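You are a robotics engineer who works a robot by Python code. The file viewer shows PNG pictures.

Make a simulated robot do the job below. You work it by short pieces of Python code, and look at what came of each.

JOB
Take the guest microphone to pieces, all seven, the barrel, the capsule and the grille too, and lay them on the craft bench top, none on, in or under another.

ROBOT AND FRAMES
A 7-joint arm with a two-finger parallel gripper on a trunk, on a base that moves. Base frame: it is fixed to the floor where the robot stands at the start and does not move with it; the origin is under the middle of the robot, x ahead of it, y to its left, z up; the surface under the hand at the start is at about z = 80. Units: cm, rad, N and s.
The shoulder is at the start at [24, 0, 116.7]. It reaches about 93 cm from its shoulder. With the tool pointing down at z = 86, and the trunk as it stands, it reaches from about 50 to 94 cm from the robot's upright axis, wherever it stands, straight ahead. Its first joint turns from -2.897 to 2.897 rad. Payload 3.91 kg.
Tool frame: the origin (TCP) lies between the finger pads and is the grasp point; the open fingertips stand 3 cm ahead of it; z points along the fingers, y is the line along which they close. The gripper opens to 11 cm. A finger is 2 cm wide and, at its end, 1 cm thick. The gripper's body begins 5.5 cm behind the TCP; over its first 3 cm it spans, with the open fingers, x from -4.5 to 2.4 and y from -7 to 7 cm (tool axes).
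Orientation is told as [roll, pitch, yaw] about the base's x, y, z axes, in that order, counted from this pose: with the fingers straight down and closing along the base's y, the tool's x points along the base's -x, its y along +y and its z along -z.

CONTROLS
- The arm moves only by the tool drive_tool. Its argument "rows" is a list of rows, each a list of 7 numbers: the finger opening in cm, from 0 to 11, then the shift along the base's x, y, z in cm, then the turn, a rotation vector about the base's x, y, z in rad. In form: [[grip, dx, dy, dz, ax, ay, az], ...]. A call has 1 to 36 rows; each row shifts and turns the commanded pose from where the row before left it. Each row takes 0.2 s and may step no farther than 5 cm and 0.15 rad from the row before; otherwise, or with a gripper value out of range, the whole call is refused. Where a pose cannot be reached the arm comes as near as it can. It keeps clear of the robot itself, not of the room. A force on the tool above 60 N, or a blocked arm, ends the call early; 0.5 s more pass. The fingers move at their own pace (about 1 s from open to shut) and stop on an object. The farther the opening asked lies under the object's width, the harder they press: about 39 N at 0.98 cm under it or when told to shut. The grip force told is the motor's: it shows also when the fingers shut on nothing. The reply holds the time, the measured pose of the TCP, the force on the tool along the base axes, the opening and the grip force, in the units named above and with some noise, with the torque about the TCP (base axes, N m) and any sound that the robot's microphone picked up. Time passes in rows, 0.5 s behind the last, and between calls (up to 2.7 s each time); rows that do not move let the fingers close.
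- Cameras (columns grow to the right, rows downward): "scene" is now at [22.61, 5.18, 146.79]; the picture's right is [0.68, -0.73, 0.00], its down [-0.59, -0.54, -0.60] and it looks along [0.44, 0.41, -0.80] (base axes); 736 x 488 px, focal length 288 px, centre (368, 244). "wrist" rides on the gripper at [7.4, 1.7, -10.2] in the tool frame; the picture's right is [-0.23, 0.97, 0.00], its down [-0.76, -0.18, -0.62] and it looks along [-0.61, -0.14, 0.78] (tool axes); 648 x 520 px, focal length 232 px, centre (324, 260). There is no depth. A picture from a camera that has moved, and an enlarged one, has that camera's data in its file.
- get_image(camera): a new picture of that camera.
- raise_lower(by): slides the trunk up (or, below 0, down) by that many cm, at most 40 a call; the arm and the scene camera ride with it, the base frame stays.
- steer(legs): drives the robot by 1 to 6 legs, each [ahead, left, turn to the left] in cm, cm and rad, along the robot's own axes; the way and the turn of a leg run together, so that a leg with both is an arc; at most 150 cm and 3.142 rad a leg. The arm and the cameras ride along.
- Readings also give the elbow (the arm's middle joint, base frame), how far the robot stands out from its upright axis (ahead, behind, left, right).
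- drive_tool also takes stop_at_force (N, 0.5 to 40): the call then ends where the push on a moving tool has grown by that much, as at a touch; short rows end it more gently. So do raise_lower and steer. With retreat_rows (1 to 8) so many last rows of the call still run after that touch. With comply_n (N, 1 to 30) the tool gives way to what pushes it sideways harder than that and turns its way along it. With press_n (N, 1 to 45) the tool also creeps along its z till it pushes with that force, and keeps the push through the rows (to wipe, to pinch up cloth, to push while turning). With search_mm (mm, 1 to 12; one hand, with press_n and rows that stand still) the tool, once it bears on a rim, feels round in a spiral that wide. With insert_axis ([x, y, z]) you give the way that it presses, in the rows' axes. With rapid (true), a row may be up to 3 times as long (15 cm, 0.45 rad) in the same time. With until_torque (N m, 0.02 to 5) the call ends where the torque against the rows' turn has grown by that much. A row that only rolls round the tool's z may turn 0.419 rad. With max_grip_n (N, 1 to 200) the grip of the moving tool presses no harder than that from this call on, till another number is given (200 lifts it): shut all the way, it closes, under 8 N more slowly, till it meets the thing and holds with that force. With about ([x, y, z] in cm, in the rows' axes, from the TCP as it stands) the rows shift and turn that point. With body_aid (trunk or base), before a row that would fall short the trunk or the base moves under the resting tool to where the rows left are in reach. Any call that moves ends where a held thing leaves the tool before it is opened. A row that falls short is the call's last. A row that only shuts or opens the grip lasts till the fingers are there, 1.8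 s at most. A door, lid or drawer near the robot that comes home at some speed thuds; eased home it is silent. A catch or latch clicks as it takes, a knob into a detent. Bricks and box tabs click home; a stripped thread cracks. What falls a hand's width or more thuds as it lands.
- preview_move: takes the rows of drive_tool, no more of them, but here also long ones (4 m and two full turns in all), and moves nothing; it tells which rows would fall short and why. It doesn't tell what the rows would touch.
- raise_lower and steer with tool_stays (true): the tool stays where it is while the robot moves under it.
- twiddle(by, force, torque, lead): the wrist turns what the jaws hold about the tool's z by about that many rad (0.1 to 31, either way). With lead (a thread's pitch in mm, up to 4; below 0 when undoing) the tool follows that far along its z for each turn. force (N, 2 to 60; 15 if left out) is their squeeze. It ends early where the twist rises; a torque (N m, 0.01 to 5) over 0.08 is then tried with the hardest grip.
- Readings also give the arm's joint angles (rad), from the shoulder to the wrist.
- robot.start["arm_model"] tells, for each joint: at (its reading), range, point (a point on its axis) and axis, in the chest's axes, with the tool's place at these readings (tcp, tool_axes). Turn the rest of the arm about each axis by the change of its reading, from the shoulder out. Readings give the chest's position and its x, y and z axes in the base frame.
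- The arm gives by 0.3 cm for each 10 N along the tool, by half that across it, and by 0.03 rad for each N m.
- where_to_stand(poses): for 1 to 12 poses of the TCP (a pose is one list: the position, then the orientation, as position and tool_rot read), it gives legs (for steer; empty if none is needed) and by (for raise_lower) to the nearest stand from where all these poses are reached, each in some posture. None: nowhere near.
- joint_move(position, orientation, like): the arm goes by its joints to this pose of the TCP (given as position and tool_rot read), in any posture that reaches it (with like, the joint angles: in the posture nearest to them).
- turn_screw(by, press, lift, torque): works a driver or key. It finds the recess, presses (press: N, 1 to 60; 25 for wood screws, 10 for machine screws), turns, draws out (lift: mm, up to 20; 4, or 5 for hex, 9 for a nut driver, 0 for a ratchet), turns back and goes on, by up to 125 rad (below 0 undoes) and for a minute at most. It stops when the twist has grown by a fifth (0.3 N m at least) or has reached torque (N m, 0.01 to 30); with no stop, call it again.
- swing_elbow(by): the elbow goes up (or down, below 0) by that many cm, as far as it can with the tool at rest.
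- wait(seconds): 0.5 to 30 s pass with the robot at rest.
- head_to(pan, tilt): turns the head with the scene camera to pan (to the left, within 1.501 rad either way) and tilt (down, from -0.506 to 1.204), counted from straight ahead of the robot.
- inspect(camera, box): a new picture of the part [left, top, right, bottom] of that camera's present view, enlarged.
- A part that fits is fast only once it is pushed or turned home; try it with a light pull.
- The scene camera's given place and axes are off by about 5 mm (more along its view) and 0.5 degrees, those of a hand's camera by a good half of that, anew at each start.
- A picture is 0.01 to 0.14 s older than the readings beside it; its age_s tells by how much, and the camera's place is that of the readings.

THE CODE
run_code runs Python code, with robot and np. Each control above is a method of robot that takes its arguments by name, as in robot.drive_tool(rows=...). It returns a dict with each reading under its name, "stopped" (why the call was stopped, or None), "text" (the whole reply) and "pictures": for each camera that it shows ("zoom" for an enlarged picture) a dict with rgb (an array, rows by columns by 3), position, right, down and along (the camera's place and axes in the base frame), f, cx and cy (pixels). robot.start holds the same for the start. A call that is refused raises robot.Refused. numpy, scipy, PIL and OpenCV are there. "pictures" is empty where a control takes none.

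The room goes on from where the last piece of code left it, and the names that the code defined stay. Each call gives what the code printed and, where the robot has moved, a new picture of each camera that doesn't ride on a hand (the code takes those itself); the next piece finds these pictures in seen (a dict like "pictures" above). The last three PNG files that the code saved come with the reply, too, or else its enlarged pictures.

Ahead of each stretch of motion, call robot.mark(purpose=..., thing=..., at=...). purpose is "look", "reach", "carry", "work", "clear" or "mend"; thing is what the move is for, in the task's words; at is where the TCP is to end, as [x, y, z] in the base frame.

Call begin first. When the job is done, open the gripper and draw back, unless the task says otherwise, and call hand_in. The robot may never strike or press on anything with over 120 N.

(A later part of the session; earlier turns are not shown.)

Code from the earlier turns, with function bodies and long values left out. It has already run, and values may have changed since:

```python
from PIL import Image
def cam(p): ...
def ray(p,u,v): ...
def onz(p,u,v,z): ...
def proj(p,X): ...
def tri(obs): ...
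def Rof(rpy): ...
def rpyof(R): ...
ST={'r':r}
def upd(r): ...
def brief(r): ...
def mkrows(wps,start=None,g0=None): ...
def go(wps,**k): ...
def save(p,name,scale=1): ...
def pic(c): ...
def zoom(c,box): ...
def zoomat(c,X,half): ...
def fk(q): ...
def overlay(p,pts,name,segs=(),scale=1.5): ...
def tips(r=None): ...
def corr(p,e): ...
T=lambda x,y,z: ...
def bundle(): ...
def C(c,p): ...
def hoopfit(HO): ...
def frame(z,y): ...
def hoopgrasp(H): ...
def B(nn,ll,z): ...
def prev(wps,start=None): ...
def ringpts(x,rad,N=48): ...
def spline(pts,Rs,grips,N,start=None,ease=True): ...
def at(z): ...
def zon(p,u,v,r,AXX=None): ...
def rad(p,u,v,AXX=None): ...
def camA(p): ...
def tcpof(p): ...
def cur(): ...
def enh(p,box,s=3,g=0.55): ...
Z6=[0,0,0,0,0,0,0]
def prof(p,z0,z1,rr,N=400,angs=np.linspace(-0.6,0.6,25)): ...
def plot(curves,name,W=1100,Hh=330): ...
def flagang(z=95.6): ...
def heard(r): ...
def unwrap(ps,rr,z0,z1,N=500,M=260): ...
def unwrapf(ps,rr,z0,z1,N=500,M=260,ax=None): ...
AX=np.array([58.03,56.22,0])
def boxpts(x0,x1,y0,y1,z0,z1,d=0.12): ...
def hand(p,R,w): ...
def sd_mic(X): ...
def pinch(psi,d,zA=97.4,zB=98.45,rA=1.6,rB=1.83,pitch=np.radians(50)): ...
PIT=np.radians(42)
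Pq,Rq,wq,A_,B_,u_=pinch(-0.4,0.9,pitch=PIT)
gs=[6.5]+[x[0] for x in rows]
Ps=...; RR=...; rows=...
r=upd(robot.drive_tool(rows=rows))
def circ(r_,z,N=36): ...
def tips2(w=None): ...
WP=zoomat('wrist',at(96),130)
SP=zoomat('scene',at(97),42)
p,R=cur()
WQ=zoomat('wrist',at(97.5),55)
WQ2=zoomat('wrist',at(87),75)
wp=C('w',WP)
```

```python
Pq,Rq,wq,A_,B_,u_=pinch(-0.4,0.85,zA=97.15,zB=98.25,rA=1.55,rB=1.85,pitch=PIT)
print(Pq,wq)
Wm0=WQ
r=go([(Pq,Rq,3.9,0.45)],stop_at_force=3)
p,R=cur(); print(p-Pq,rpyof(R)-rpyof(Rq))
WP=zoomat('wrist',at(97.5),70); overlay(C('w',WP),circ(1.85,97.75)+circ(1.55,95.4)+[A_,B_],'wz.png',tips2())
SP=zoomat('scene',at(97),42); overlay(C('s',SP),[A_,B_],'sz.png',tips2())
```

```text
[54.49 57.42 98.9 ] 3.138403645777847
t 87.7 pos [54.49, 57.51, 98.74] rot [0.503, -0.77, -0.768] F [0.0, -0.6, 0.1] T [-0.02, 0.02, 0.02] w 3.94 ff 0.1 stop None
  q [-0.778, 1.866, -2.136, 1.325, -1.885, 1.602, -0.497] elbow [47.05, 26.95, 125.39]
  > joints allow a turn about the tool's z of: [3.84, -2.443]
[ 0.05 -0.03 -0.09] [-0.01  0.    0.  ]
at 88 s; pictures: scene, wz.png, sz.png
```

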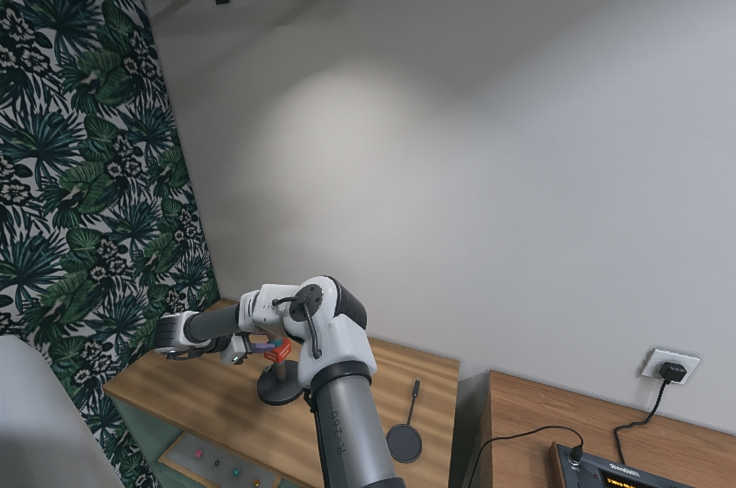

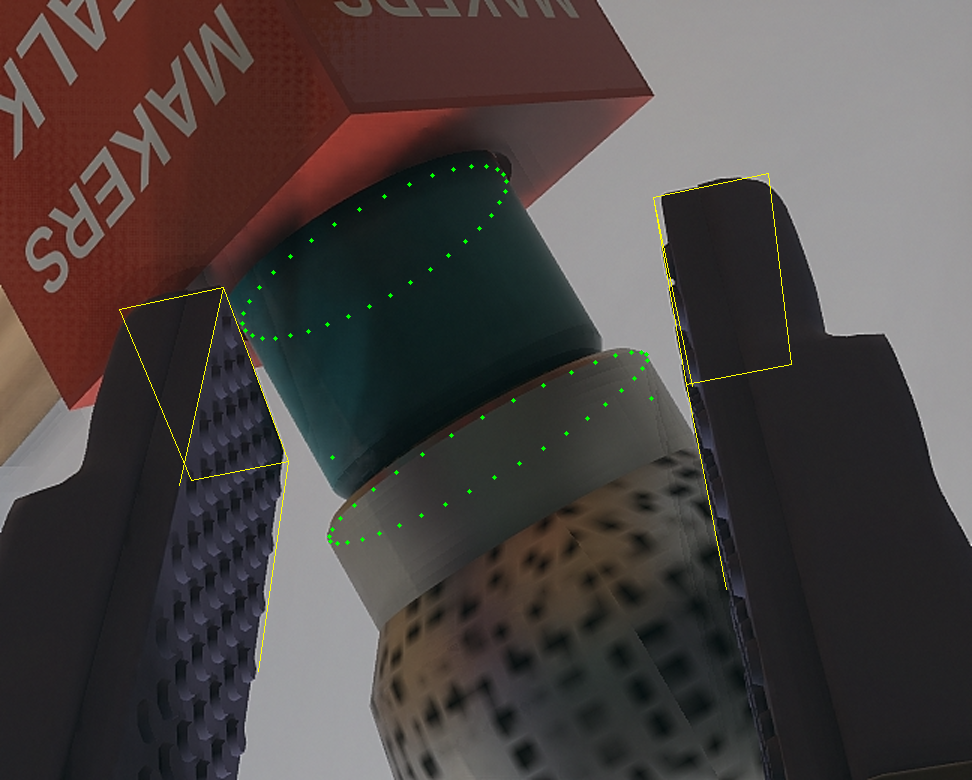

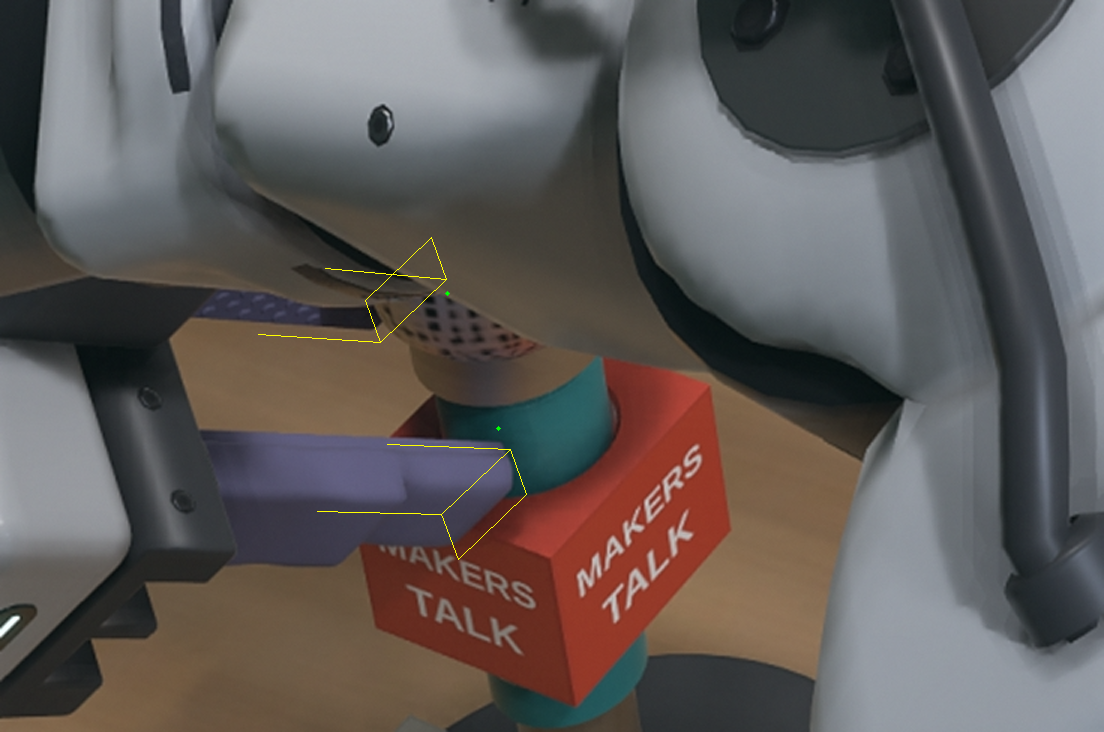

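```python
robot.mark(purpose="work", thing="grille", at=Pq.round(1).tolist())
BOX=[244,250,404,378]
Wa=zoom('wrist',BOX)
r=upd(robot.drive_tool(rows=[[3.4,0.07,-0.03,0.05,0,0,0],[2.7,0,0,0,0,0,0],[2.7,0,0,0,0,0,0],[2.7,0,0,0,0,0,0]])); brief(r)
Wb=zoom('wrist',BOX)
def pair(a,b,name='a.png'): Image.fromarray(np.hstack([enh(a,(40,0,600,520),1.25,0.7),enh(b,(40,0,600,520),1.25,0.7)])).save(name)
pair(Wa,Wb)
```

```text
t 89.5 pos [54.3, 57.56, 98.74] rot [0.507, -0.767, -0.768] F [-5.9, 0.4, 1.5] T [0.03, 0.09, -0.05] w 2.79 ff 2.3 stop None
  q [-0.78, 1.868, -2.135, 1.33, -1.887, 1.6, -0.492] elbow [47.05, 26.95, 125.39]
  > mean force: [-5.18, 1.11, 0.37]
  > joints allow a turn about the tool's z of: [3.84, -2.443]
at 90 s; pictures: scene, a.png
```

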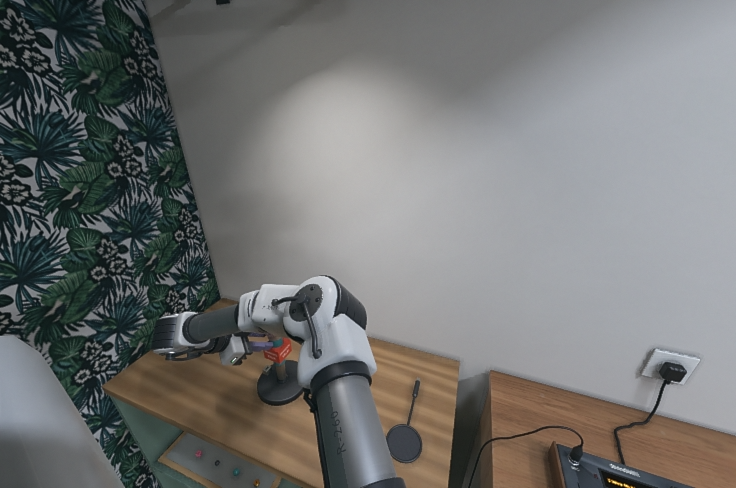

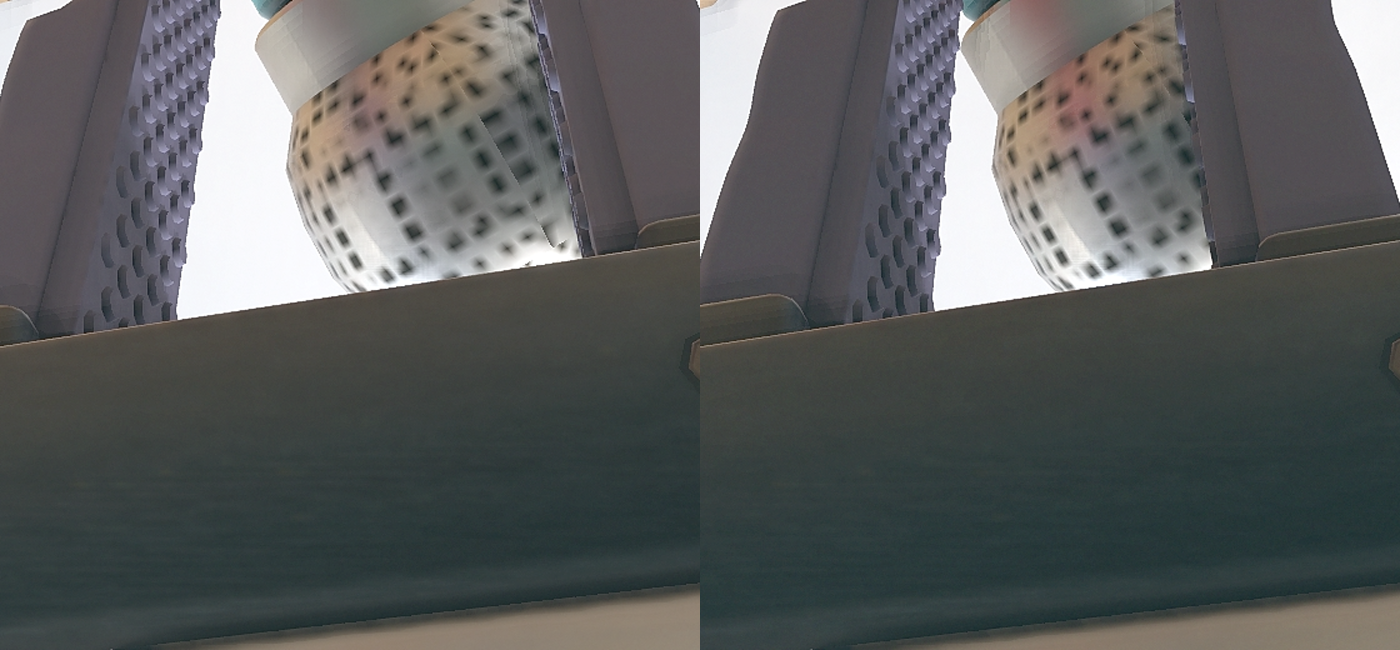

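```python
BOX=[256,190,396,302]
Wb=zoom('wrist',BOX); overlay(C('w',Wb),circ(1.85,97.75)+circ(1.55,95.4)+[A_,B_],'wz.png',tips2())
SP=zoomat('scene',at(97),42); overlay(C('s',SP),[A_,B_],'sz.png',tips2())
p,R=cur(); w=ST['r']['gripper_width']
for s in(-1,1):
    X=p+R@[-0.97,s*w/2,3]; print(X, (X-AX)@u_, np.hypot(*(X-AX)[:2]))
```

```text
[56.64 55.62 97.09] -1.0493580792582122 1.5203532252850747
[57.65 58.02 98.06] -1.0513706616878111 1.8435961758959545
at 90 s; pictures: wz.png, sz.png
```

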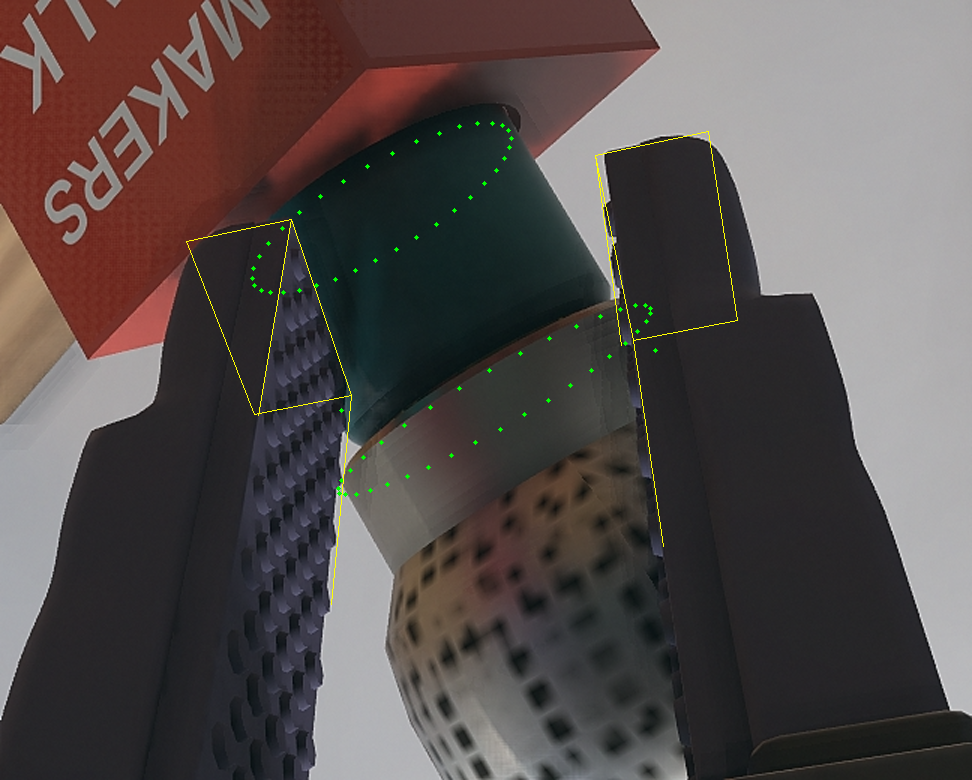

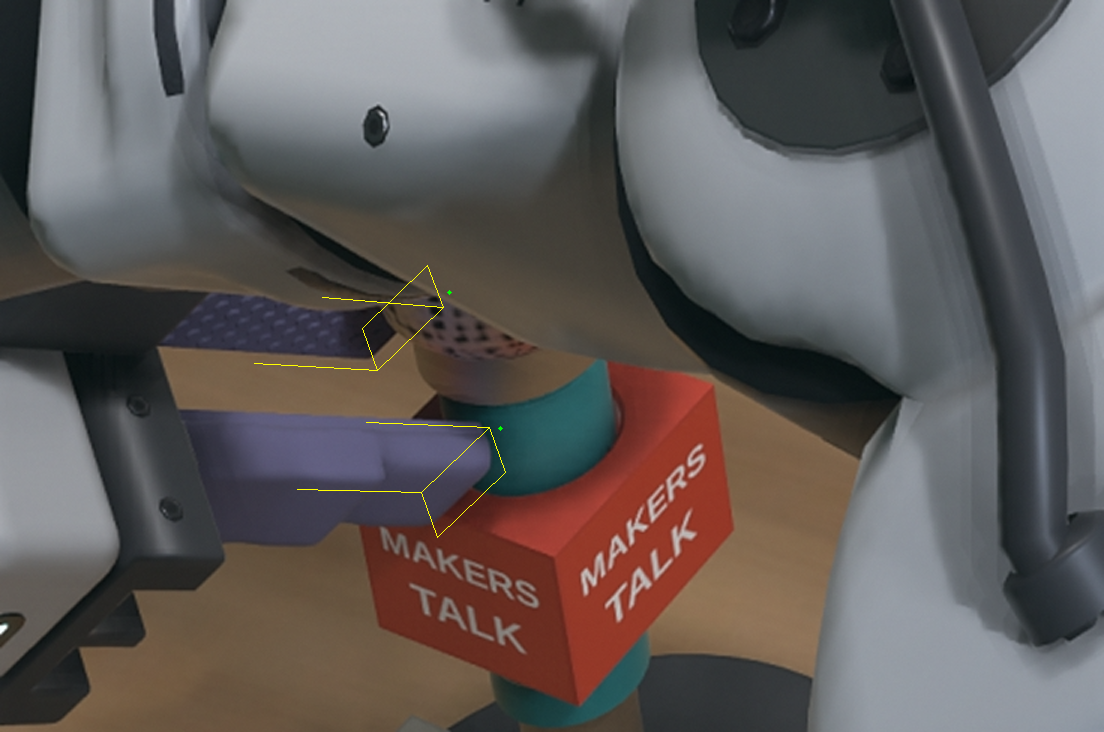

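```python
d_=0.45*u_+[0,0,0.08]
r=upd(robot.drive_tool(rows=[[4.0,0,0,0,0,0,0],[4.0,*(d_/2),0,0,0],[4.0,*(d_/2),0,0,0]])); brief(r)
Wa=zoom('wrist',BOX)
def corners():
    p,R=cur(); w=ST['r']['gripper_width']
    for s in(-1,1):
        X=p+R@[-0.97,s*w/2,3]; print('   corner',X, 'along',round((X-AX)@u_,2), 'r',round(np.hypot(*(X-AX)[:2]),2))
corners()
r=upd(robot.drive_tool(rows=[[3.0,0,0,0,0,0,0]]*3)); brief(r); corners()
Wb=zoom('wrist',BOX); pair(Wa,Wb)
```

```text
t 91.4 pos [55.08, 57.42, 98.81] rot [0.506, -0.765, -0.766] F [-0.8, -0.9, -0.4] T [-0.01, 0.05, -0.03] w 3.94 ff 0.2 stop None
  q [-0.766, 1.871, -2.135, 1.333, -1.888, 1.59, -0.499] elbow [47.16, 26.55, 125.66]
  > joints allow a turn about the tool's z of: [3.84, -2.443]
   corner [57.12 54.92 96.89] along -0.33 r 1.58
   corner [58.56 58.32 98.27] along -0.33 r 2.17
t 92.6 pos [54.54, 57.49, 98.92] rot [0.499, -0.76, -0.761] F [-7.5, 0.2, -0.5] T [-0.09, 0.16, -0.14] w 3.22 ff 9.4 stop None
  q [-0.77, 1.869, -2.131, 1.333, -1.881, 1.595, -0.501] elbow [46.66, 26.84, 125.84]
  > mean force: [-5.17, -0.27, -0.05]
  > joints allow a turn about the tool's z of: [3.84, -2.443]
   corner [56.87 55.27 97.16] along -0.7 r 1.5
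   corner [58.05 58.05 98.27] along -0.69 r 1.83
at 93 s; pictures: scene, a.png
```

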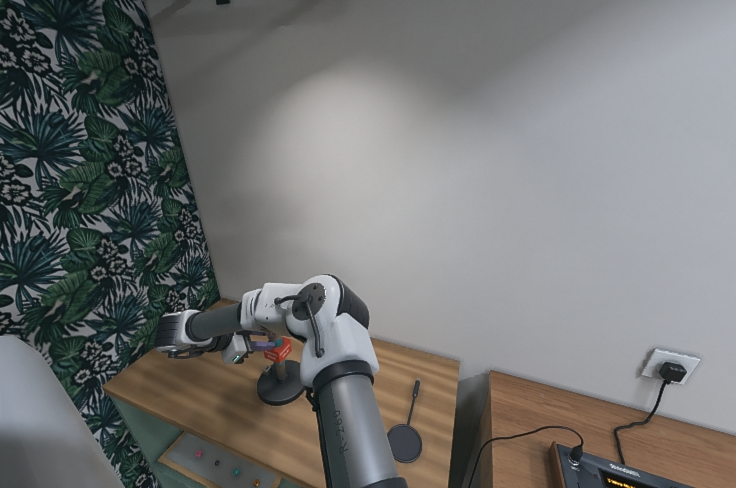

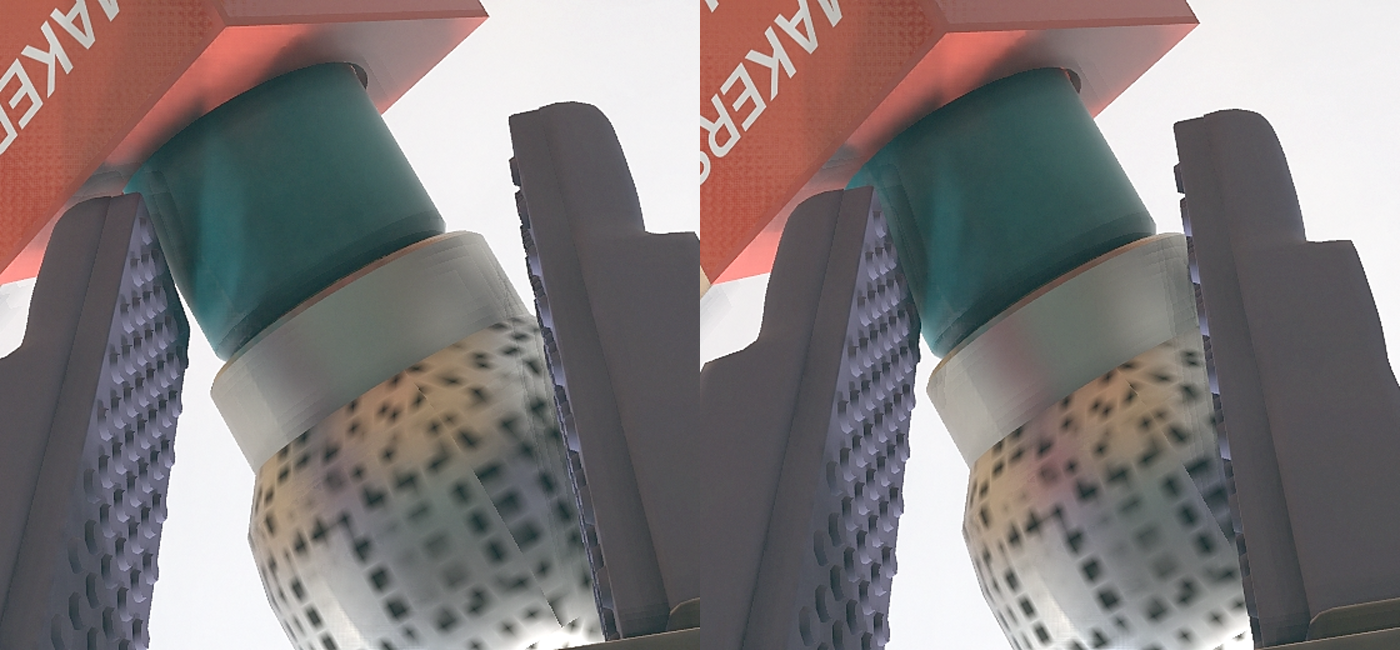

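```python
r=upd(robot.drive_tool(rows=[[2.65,0,0,0,0,0,0]]*4)); brief(r); corners()
Wc=zoom('wrist',BOX); pair(Wb,Wc)
```

```text
t 98.4 pos [54.53, 57.49, 98.91] rot [0.498, -0.767, -0.762] F [-7.3, 1.4, -0.1] T [-0.14, 0.17, -0.16] w 3.18 ff 21.8 stop None
  q [-0.773, 1.869, -2.133, 1.33, -1.881, 1.599, -0.503] elbow [46.66, 26.84, 125.84]
  > mean force: [-7.22, 0.98, -0.41]
  > joints allow a turn about the tool's z of: [3.84, -2.443]
   corner [56.84 55.26 97.23] along -0.73 r 1.53
   corner [58.   58.01 98.32] along -0.72 r 1.79
at 98 s; pictures: scene, a.png
```

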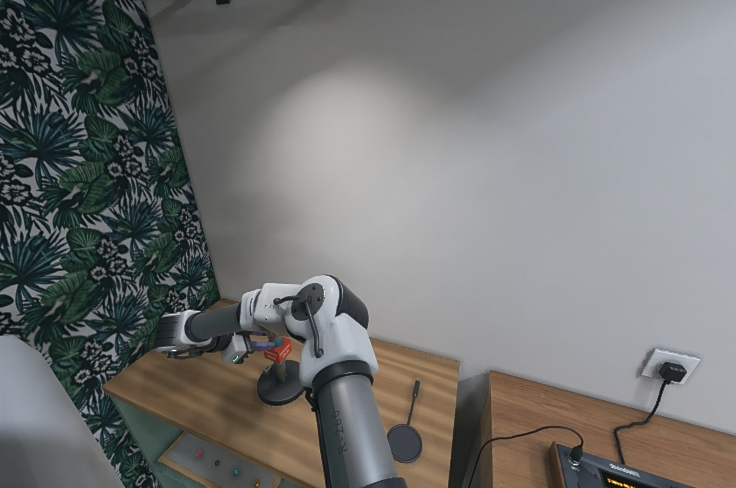

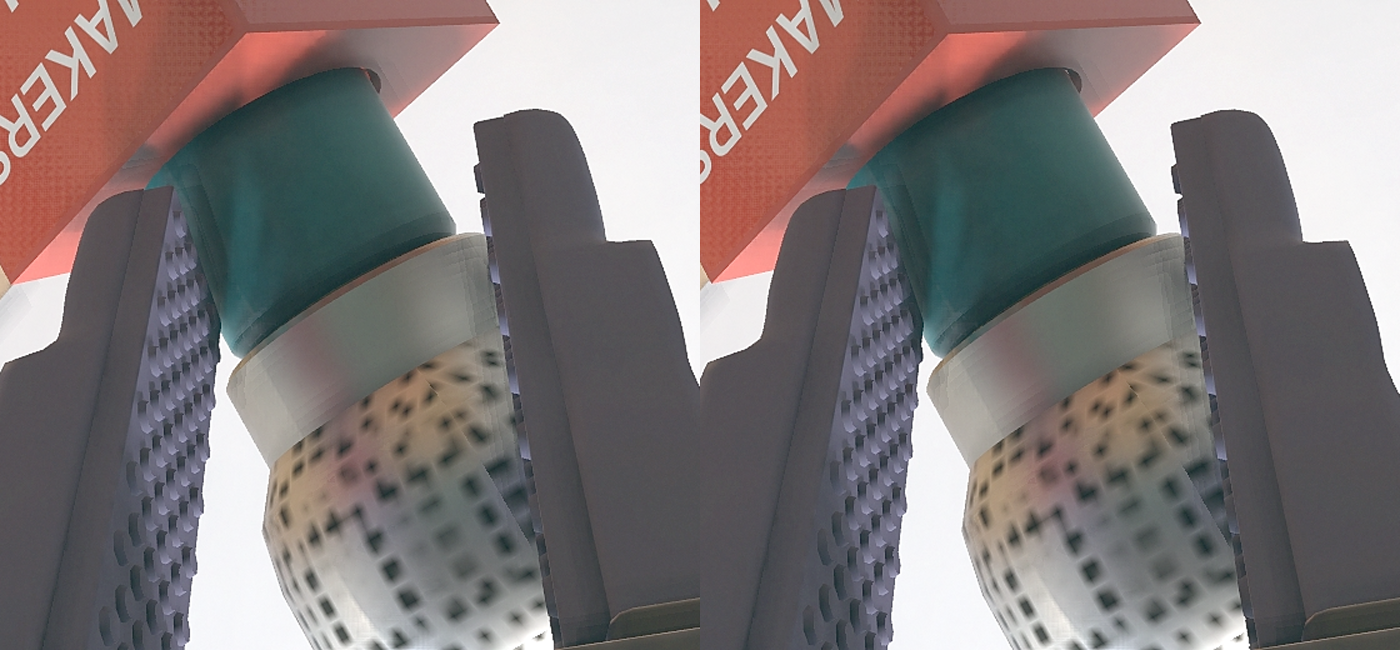

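```python
r=upd(robot.drive_tool(rows=[[2.65,-0.15,0.02,0,0,0,0],[2.15,-0.15,0.02,0,0,0,0]]+[[2.15,0,0,0,0,0,0]]*3)); brief(r); corners()
Wd=zoom('wrist',BOX); pair(Wc,Wd)
```

```text
t 99.5 pos [54.23, 57.53, 98.88] rot [0.506, -0.765, -0.761] F [-6.9, 3.5, 0.9] T [0.01, 0.11, 0.02] w 2.2 ff 1.2 stop None
  q [-0.775, 1.871, -2.131, 1.339, -1.885, 1.597, -0.494] elbow [47.0, 26.58, 125.76]
  > mean force: [-7.32, 3.46, -0.03]
  > joints allow a turn about the tool's z of: [3.84, -2.443]
   corner [56.58 55.82 97.4 ] along -1.18 r 1.5
   corner [57.38 57.72 98.16] along -1.19 r 1.64
at 100 s; pictures: scene, a.png
```

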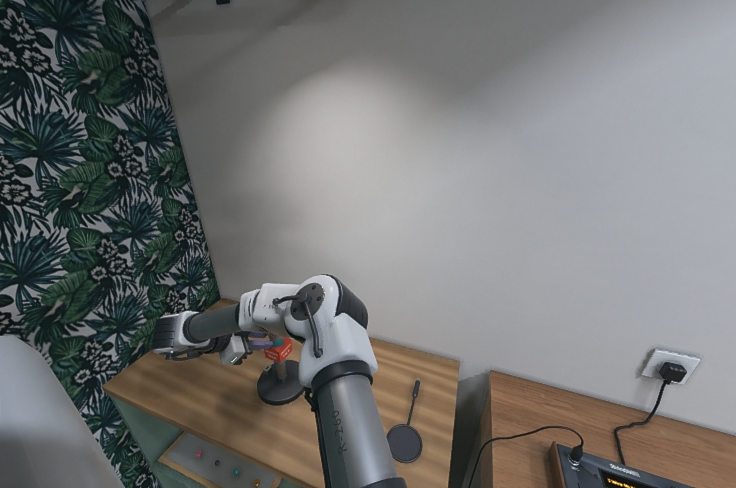

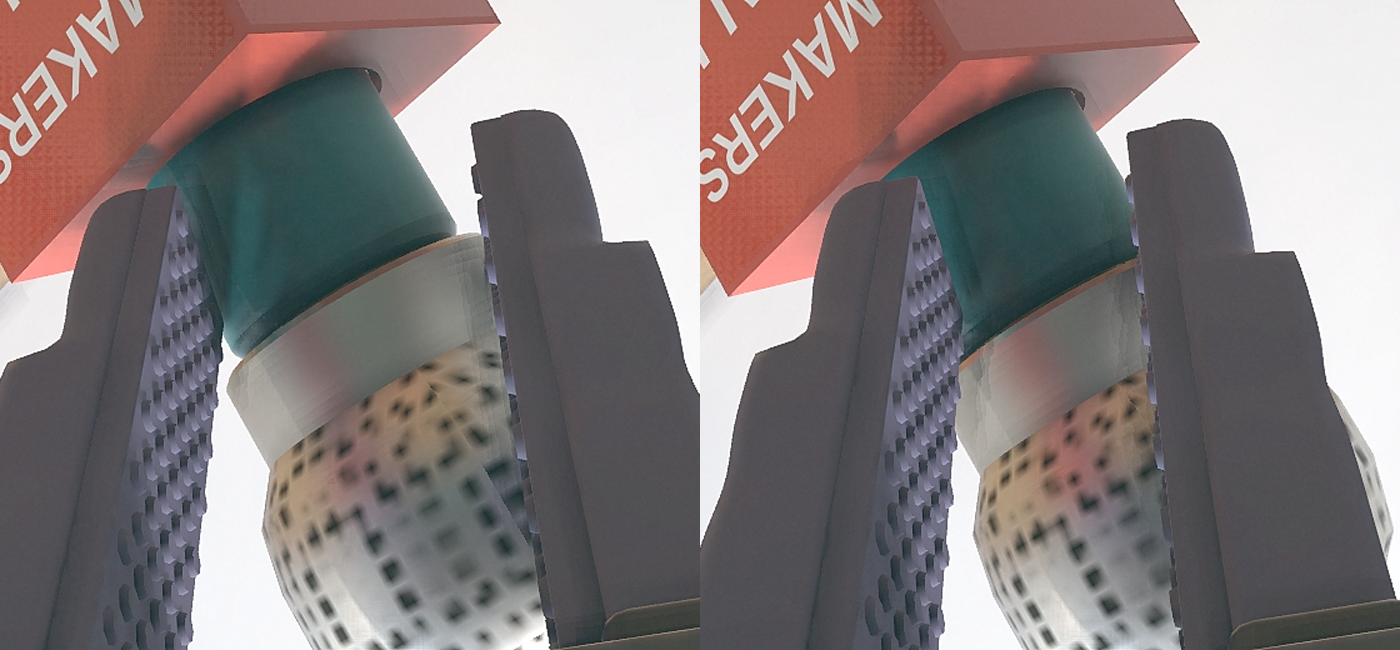

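```python
robot.mark(purpose="clear", thing="grille", at=(Pq-2.5*u_).round(1).tolist())
r=upd(robot.drive_tool(rows=[[4,*(-0.25*u_),0,0,0],[5,*(-0.5*u_),0,0,0],[6,*(-1.0*u_+[0,0,0.4]),0,0,0]])); brief(r)
p,R=cur()
Rv=Rof([0,0,-2.17])
robot.mark(purpose="reach", thing="grille", at=at(100.5).round(1).tolist())
rows,Ps,RR=spline([p-1*u_+[0,0,4],at(106.3)-1.5*u_,at(103.5)],[(0.1,None),(0.9,Rv)],[(0,6.5),(0.5,7),(1,7)],20)
gs=[6.5]+[x[0] for x in rows]
print([min(min(sd_mic(X).values()) for X in hand(a_,b_,g)) for a_,b_,g in zip(Ps,RR,gs)])
```

```text
t 100.7 pos [53.07, 58.06, 99.28] rot [0.511, -0.767, -0.774] F [0.4, 0.1, -0.1] T [-0.03, 0.0, 0.02] w 5.98 ff 0.1 stop None
  q [-0.803, 1.869, -2.126, 1.321, -1.874, 1.623, -0.487] elbow [45.91, 27.19, 125.8]
  > joints allow a turn about the tool's z of: [3.665, -2.443]
max step 1.03 0.14 knots [0.   0.32 0.75 1.  ]
[1.62, 1.82, 1.89, 1.95, 1.73, 1.52, 1.33, 1.17, 0.99, 0.82, 0.8, 0.92, 1.16, 1.42, 1.56, 1.47, 1.2, 0.92, 0.87, 0.95, 1.07]
at 101 s; pictures: scene
```

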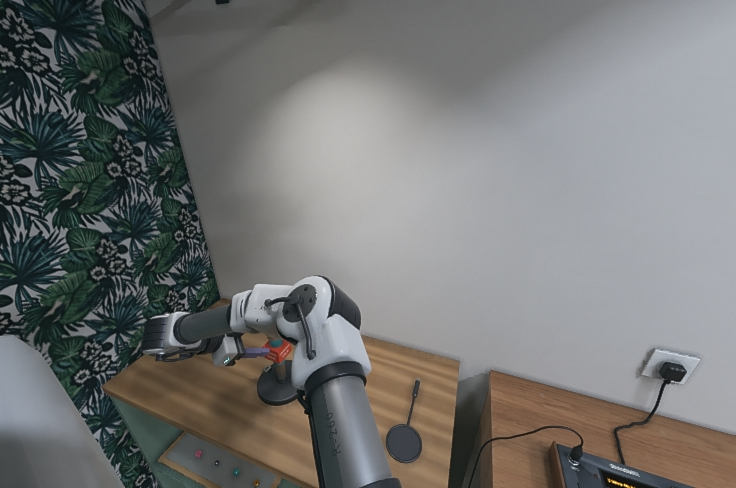

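```python
r=upd(robot.drive_tool(rows=rows)); brief(r)
p,R=cur(); print(p,rpyof(R))
WP=zoomat('wrist',at(97),120); overlay(C('w',WP),circ(2.43,100.65)+circ(6.5,81.8),'wz.png',tips2())
SP=zoomat('scene',at(93),65); overlay(C('s',SP),circ(1.83,97.95)+circ(6.5,81.8),'sz.png',tips2())
```

```text
t 105.1 pos [57.88, 56.25, 103.57] rot [-0.001, -0.004, -2.17] F [0.4, 0.6, 0.4] T [0.02, -0.02, -0.01] w 7.03 ff 0.0 stop None
  q [-0.513, 1.763, -1.695, 1.033, -1.34, 1.567, 0.562] elbow [53.13, 20.55, 123.15]
  > joints allow a turn about the tool's z of: [2.443, -3.491]
[ 57.79  56.19 103.52] [-0.   -0.   -2.17]
at 105 s; pictures: scene, wz.png, sz.png
```

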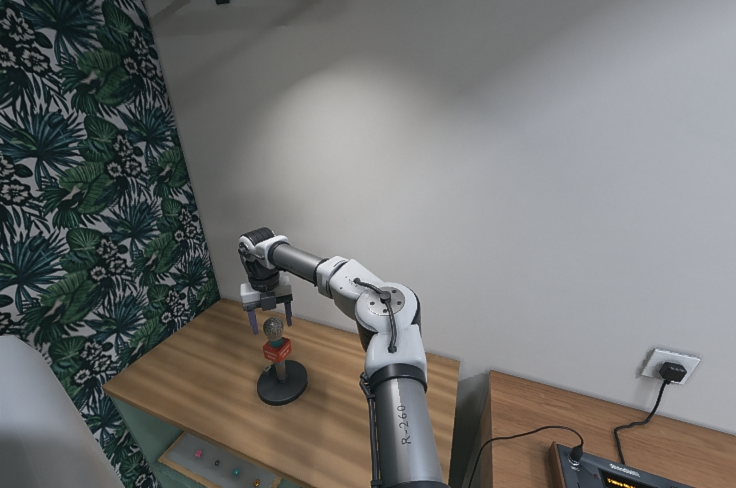

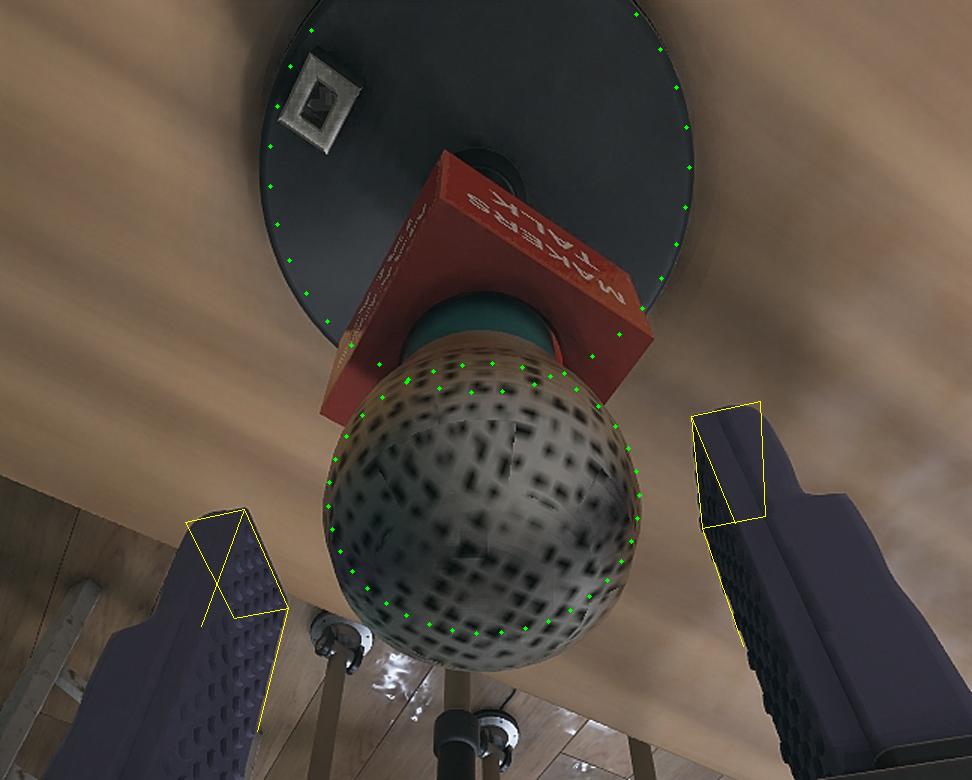

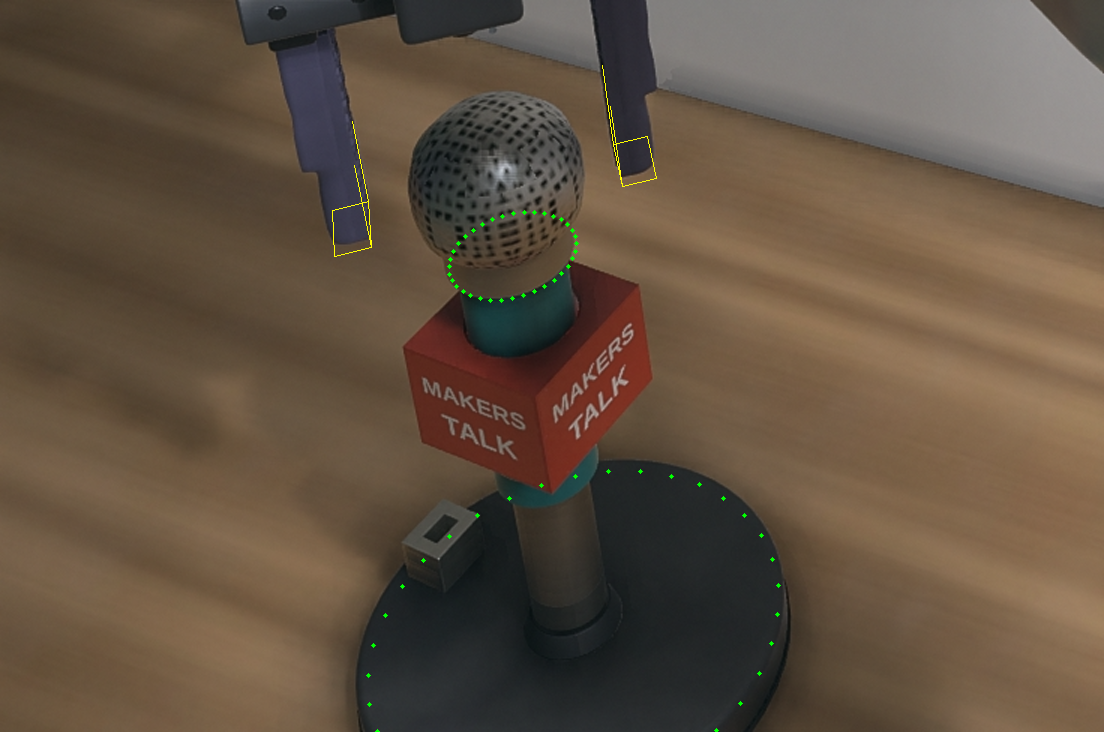

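```python
AX=np.array([58.0,56.22,0])
r=go([(at(100.5),Rv,6,1.0)])
p,R=cur(); print(p,rpyof(R))
robot.mark(purpose="work", thing="barrel", at=at(101).round(1).tolist())
r=upd(robot.twiddle(by=-12.5,force=25,lead=-2.2)); print(r['text'])
p,R=cur(); print(p,rpyof(R))
SP=zoomat('scene',at(92),55); save(SP,'sz.png',1.5)
Wn=zoom('wrist',[174,110,474,350]); save(Wn,'wz.png',1.5)
```

```text
t 106.4 pos [58.0, 56.27, 100.52] rot [0.004, 0.005, -2.17] F [-0.5, -0.6, 0.3] T [0.01, 0.0, 0.01] w 6.0 ff 0.1 stop None
  q [-0.51, 1.726, -1.717, 1.045, -1.368, 1.522, 0.567] elbow [53.39, 20.43, 121.9]
  > joints allow a turn about the tool's z of: [2.443, -3.491]
[ 58.09  56.37 100.53] [ 0.    0.   -2.17]
time_s: 165.7
position: [58.1, 56.21, 101.75]
tool_rot: [0.009, -0.004, 0.899]
contact_force: [-0.2, -0.2, 0.3]
mean force: [0.24, 0.14, -0.12]
ft_torque: [-0.01, -0.02, 0.04]
gripper_width: 7.32
finger_force: 0.1
joint angles: [-0.497, 1.679, -1.599, 1.049, -1.459, 1.593, -2.494]
elbow: [54.1, 20.18, 120.94]
trunk travel left (down, up): [-68.4, -0.2]
robot x, y, heading: [-0.22, 0.25, -0.001]
stands out: [64.0, 34.0, 61.6, 34.0]
chest position: [14.01, -0.04, 116.98]
chest axes: [[1.0, 0.0, 0.0], [0.0, 1.0, 0.0], [0.0, 0.0, 1.0]]
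head pan, tilt: [0.602, 0.452]
fingers rolled: -12.497
strokes: 6
[ 58.01  56.21 101.58] [ 0.01 -0.    0.9 ]
at 166 s; pictures: scene, sz.png, wz.png
```

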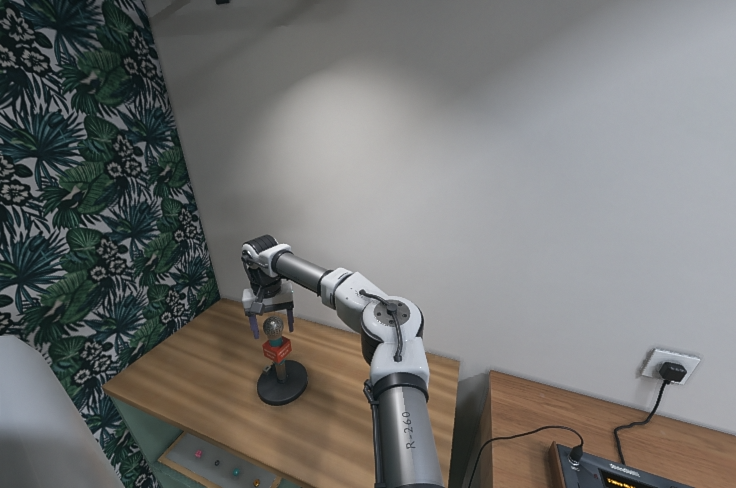

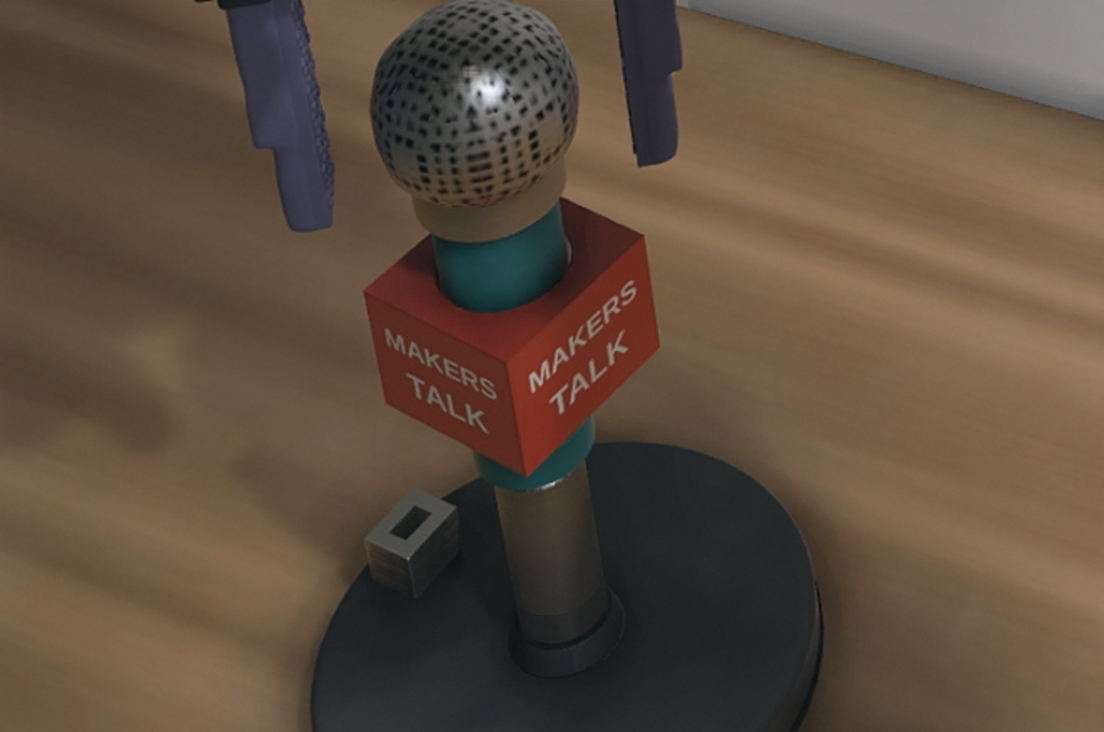

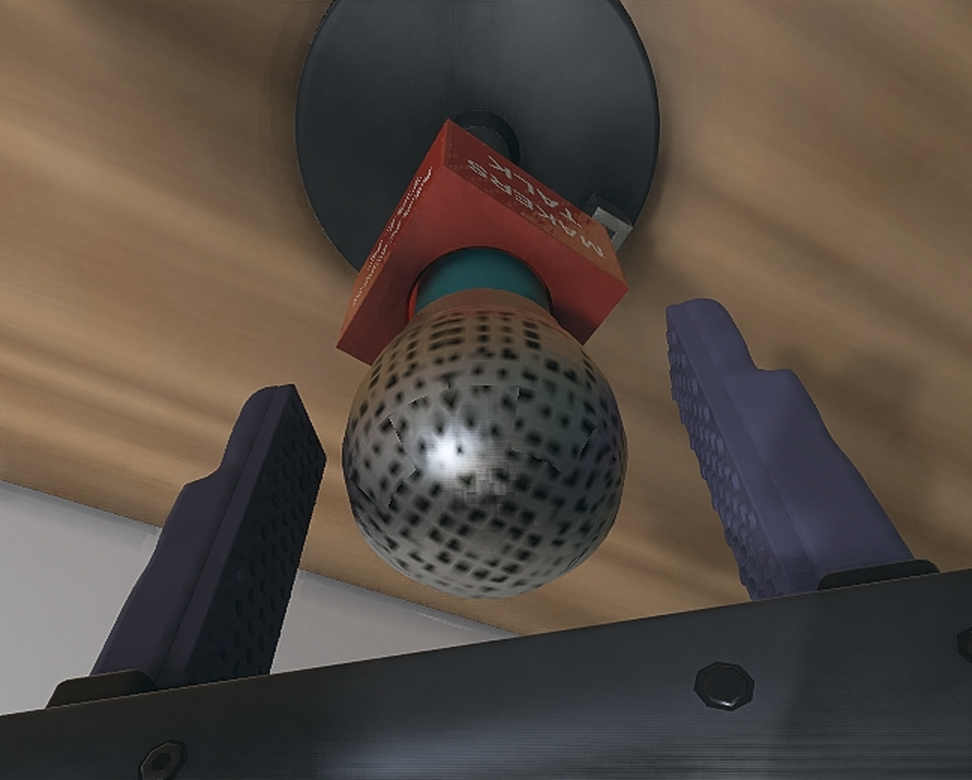

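```python
def spin(g,total,dz=0,dxy=(0,0),step=0.4,tail=0,**k):
    n=int(np.ceil(abs(total)/step)); p,R=cur()
    ax=-R[:,2]; ax=ax/np.linalg.norm(ax)   # roll about the tool's own axis, + = anticlockwise from above
    rows=[[g,dxy[0]/n,dxy[1]/n,dz/n,*(ax*total/n).tolist()] for i in range(n)]+[[g,0,0,0,0,0,0]]*tail
    r=upd(robot.drive_tool(rows=rows,**k)); brief(r); return r
p,R=cur()
print(robot.preview_move(rows=[[7,0,0,-0.05,0,0,-0.39]]*13)['text'])
r=go([(at(101.0),Rof([0,0,rpyof(R)[2]-0.1]),6.5,1.0)])
r=spin(6.5,-5.0)
p,R=cur(); print(p,rpyof(R))
```

```text
every row is in reach
t 166.5 pos [58.04, 56.28, 100.97] rot [0.004, 0.007, 0.806] F [-0.5, -0.2, 0.6] T [-0.01, 0.0, 0.0] w 6.52 ff 0.1 stop None
  q [-0.508, 1.672, -1.607, 1.035, -1.457, 1.593, -2.405] elbow [53.27, 20.51, 120.32]
  > joints allow a turn about the tool's z of: [5.411, -0.524]
t 169.6 pos [57.84, 56.1, 101.12] rot [0.009, -0.005, 2.08] F [0.3, -0.3, -0.2] T [0.01, -0.02, -0.03] w 6.52 ff 0.0 stop None
  q [-0.518, 1.789, -1.815, 1.042, -1.248, 1.477, 2.58] elbow [52.97, 20.41, 123.96]
  > joints allow a turn about the tool's z of: [0.524, -5.585]
[ 57.95  56.12 101.02] [ 0.01 -0.01  2.08]
at 170 s; pictures: scene
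```

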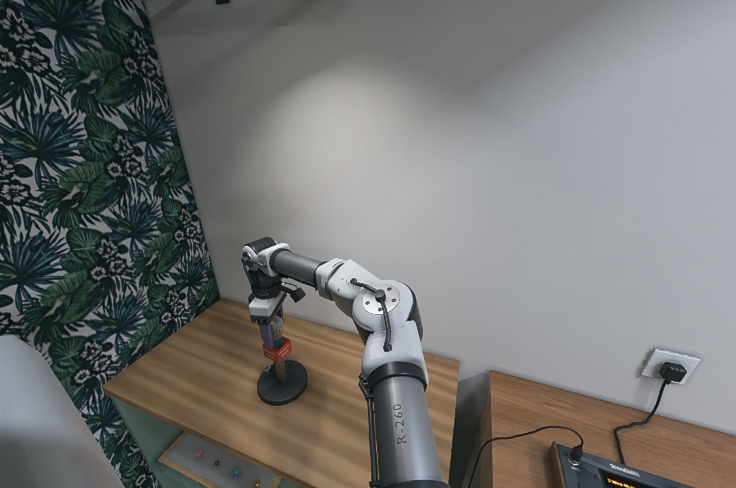

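```python
def spin(g,total,dz=0,dxy=(0,0),step=0.4,tail=0,**k):
    n=int(np.ceil(abs(total)/step))
    rows=[[g,dxy[0]/n,dxy[1]/n,dz/n,0,0,total/n] for i in range(n)]+[[g,0,0,0,0,0,0]]*tail
    r=upd(robot.drive_tool(rows=rows,**k)); brief(r); return r
r=go([(at(101.0),Rof([0,0,2.08]),6.5,1.0)])
r=upd(robot.drive_tool(rows=[Z6]*2,max_grip_n=30)); brief(r)
r=spin(0,5.3,dz=0.42,tail=3,until_torque=0.4)
p,R=cur(); print(p,rpyof(R))
SP=zoomat('scene',at(92),55); save(SP,'sz.png',1.5)
```

```text
t 170.0 pos [58.0, 56.36, 100.98] rot [0.0, 0.002, 2.084] F [0.0, -0.1, -0.1] T [0.01, 0.0, -0.01] w 6.52 ff 0.0 stop None
  q [-0.524, 1.791, -1.819, 1.042, -1.255, 1.475, 2.581] elbow [52.94, 20.53, 124.11]
  > joints allow a turn about the tool's z of: [0.349, -5.585]
t 171.2 pos [58.0, 56.35, 101.0] rot [-0.002, 0.002, 2.084] F [0.2, -0.2, -0.3] T [0.03, -0.04, -0.01] w 4.86 ff 27.2 stop None
  q [-0.524, 1.791, -1.82, 1.042, -1.257, 1.475, 2.583] elbow [52.97, 20.65, 124.13]
  > mean force: [-0.28, -0.1, 0.12]
  > joints allow a turn about the tool's z of: [0.349, -5.585]
t 174.9 pos [58.05, 56.36, 101.26] rot [-0.002, 0.006, 1.098] F [-0.6, -2.1, -4.7] T [-0.06, 0.05, 0.03] w 4.89 ff 26.2 stop None
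  q [-0.51, 1.67, -1.6, 1.033, -1.47, 1.602, -2.695] elbow [53.6, 20.98, 120.43]
  > mean force: [-0.46, -3.15, -5.6]
  > joints allow a turn about the tool's z of: [5.76, -0.175]
[ 57.95  56.31 101.14] [-0.    0.01  1.1 ]
at 175 s; pictures: scene, sz.png
```

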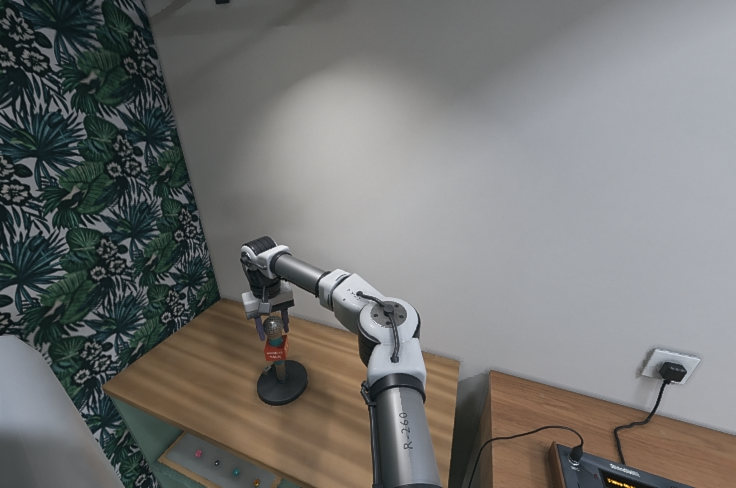

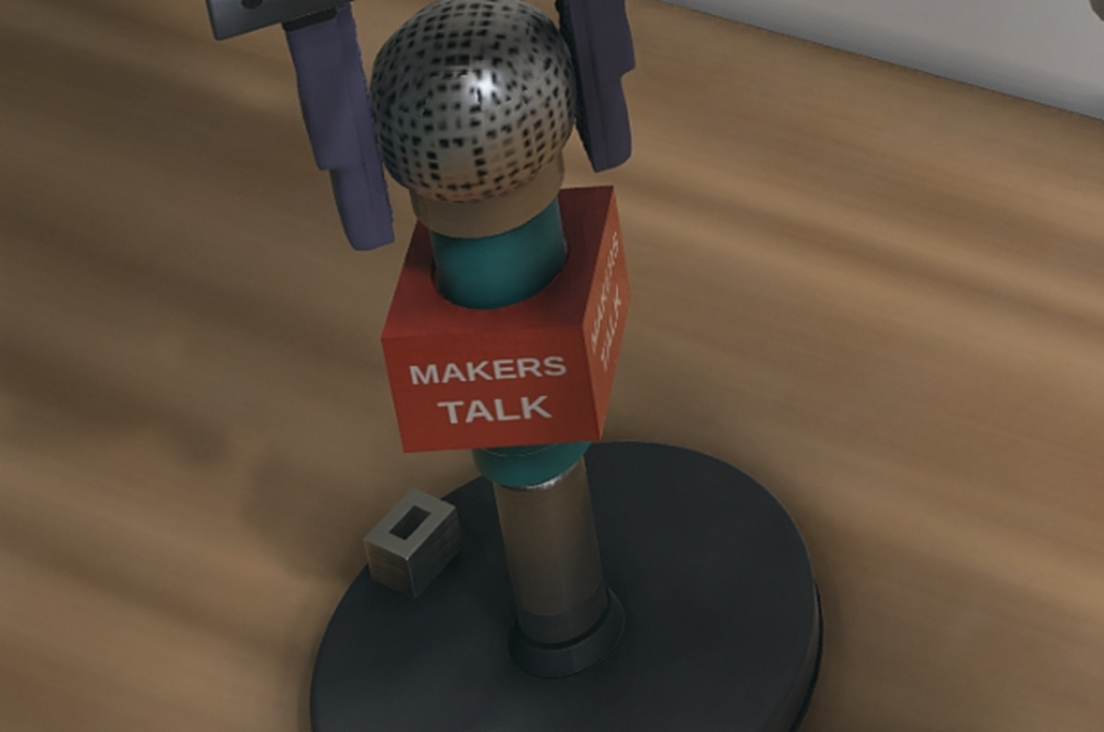

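```python
def stroke(back,fwd,dz_back,dz,g_open=6.2,force=30,**k):
    upd(robot.drive_tool(rows=[[g_open,0,0,dz_back,0,0,0]]))
    spin(g_open,back)
    upd(robot.drive_tool(rows=[Z6],max_grip_n=force))
    r=spin(0,fwd,dz=dz,tail=3,**k)
    p,R=cur(); print(p,rpyof(R)); return r
r=stroke(-5.3,5.3,-0.22,0.42,until_torque=0.4)
SP=zoomat('scene',at(92),55); save(SP,'sz.png',1.5)
```

```text
t 178.7 pos [58.06, 56.4, 101.31] rot [-0.002, 0.005, 2.08] F [0.0, 0.4, -0.2] T [0.0, 0.02, 0.0] w 6.24 ff 0.0 stop None
  q [-0.525, 1.789, -1.812, 1.037, -1.264, 1.484, 2.583] elbow [52.8, 20.74, 124.08]
  > joints allow a turn about the tool's z of: [0.349, -5.585]
t 183.4 pos [58.03, 56.47, 101.33] rot [-0.002, 0.005, 1.1] F [-0.9, -0.5, -2.3] T [-0.01, 0.0, 0.0] w 4.82 ff 26.3 stop None
  q [-0.511, 1.672, -1.597, 1.03, -1.471, 1.606, -2.702] elbow [53.33, 20.69, 120.69]
  > mean force: [-0.37, -0.29, -2.74]
  > joints allow a turn about the tool's z of: [5.76, -0.175]
[ 58.08  56.32 101.34] [-0.    0.01  1.1 ]
at 183 s; pictures: scene, sz.png
```

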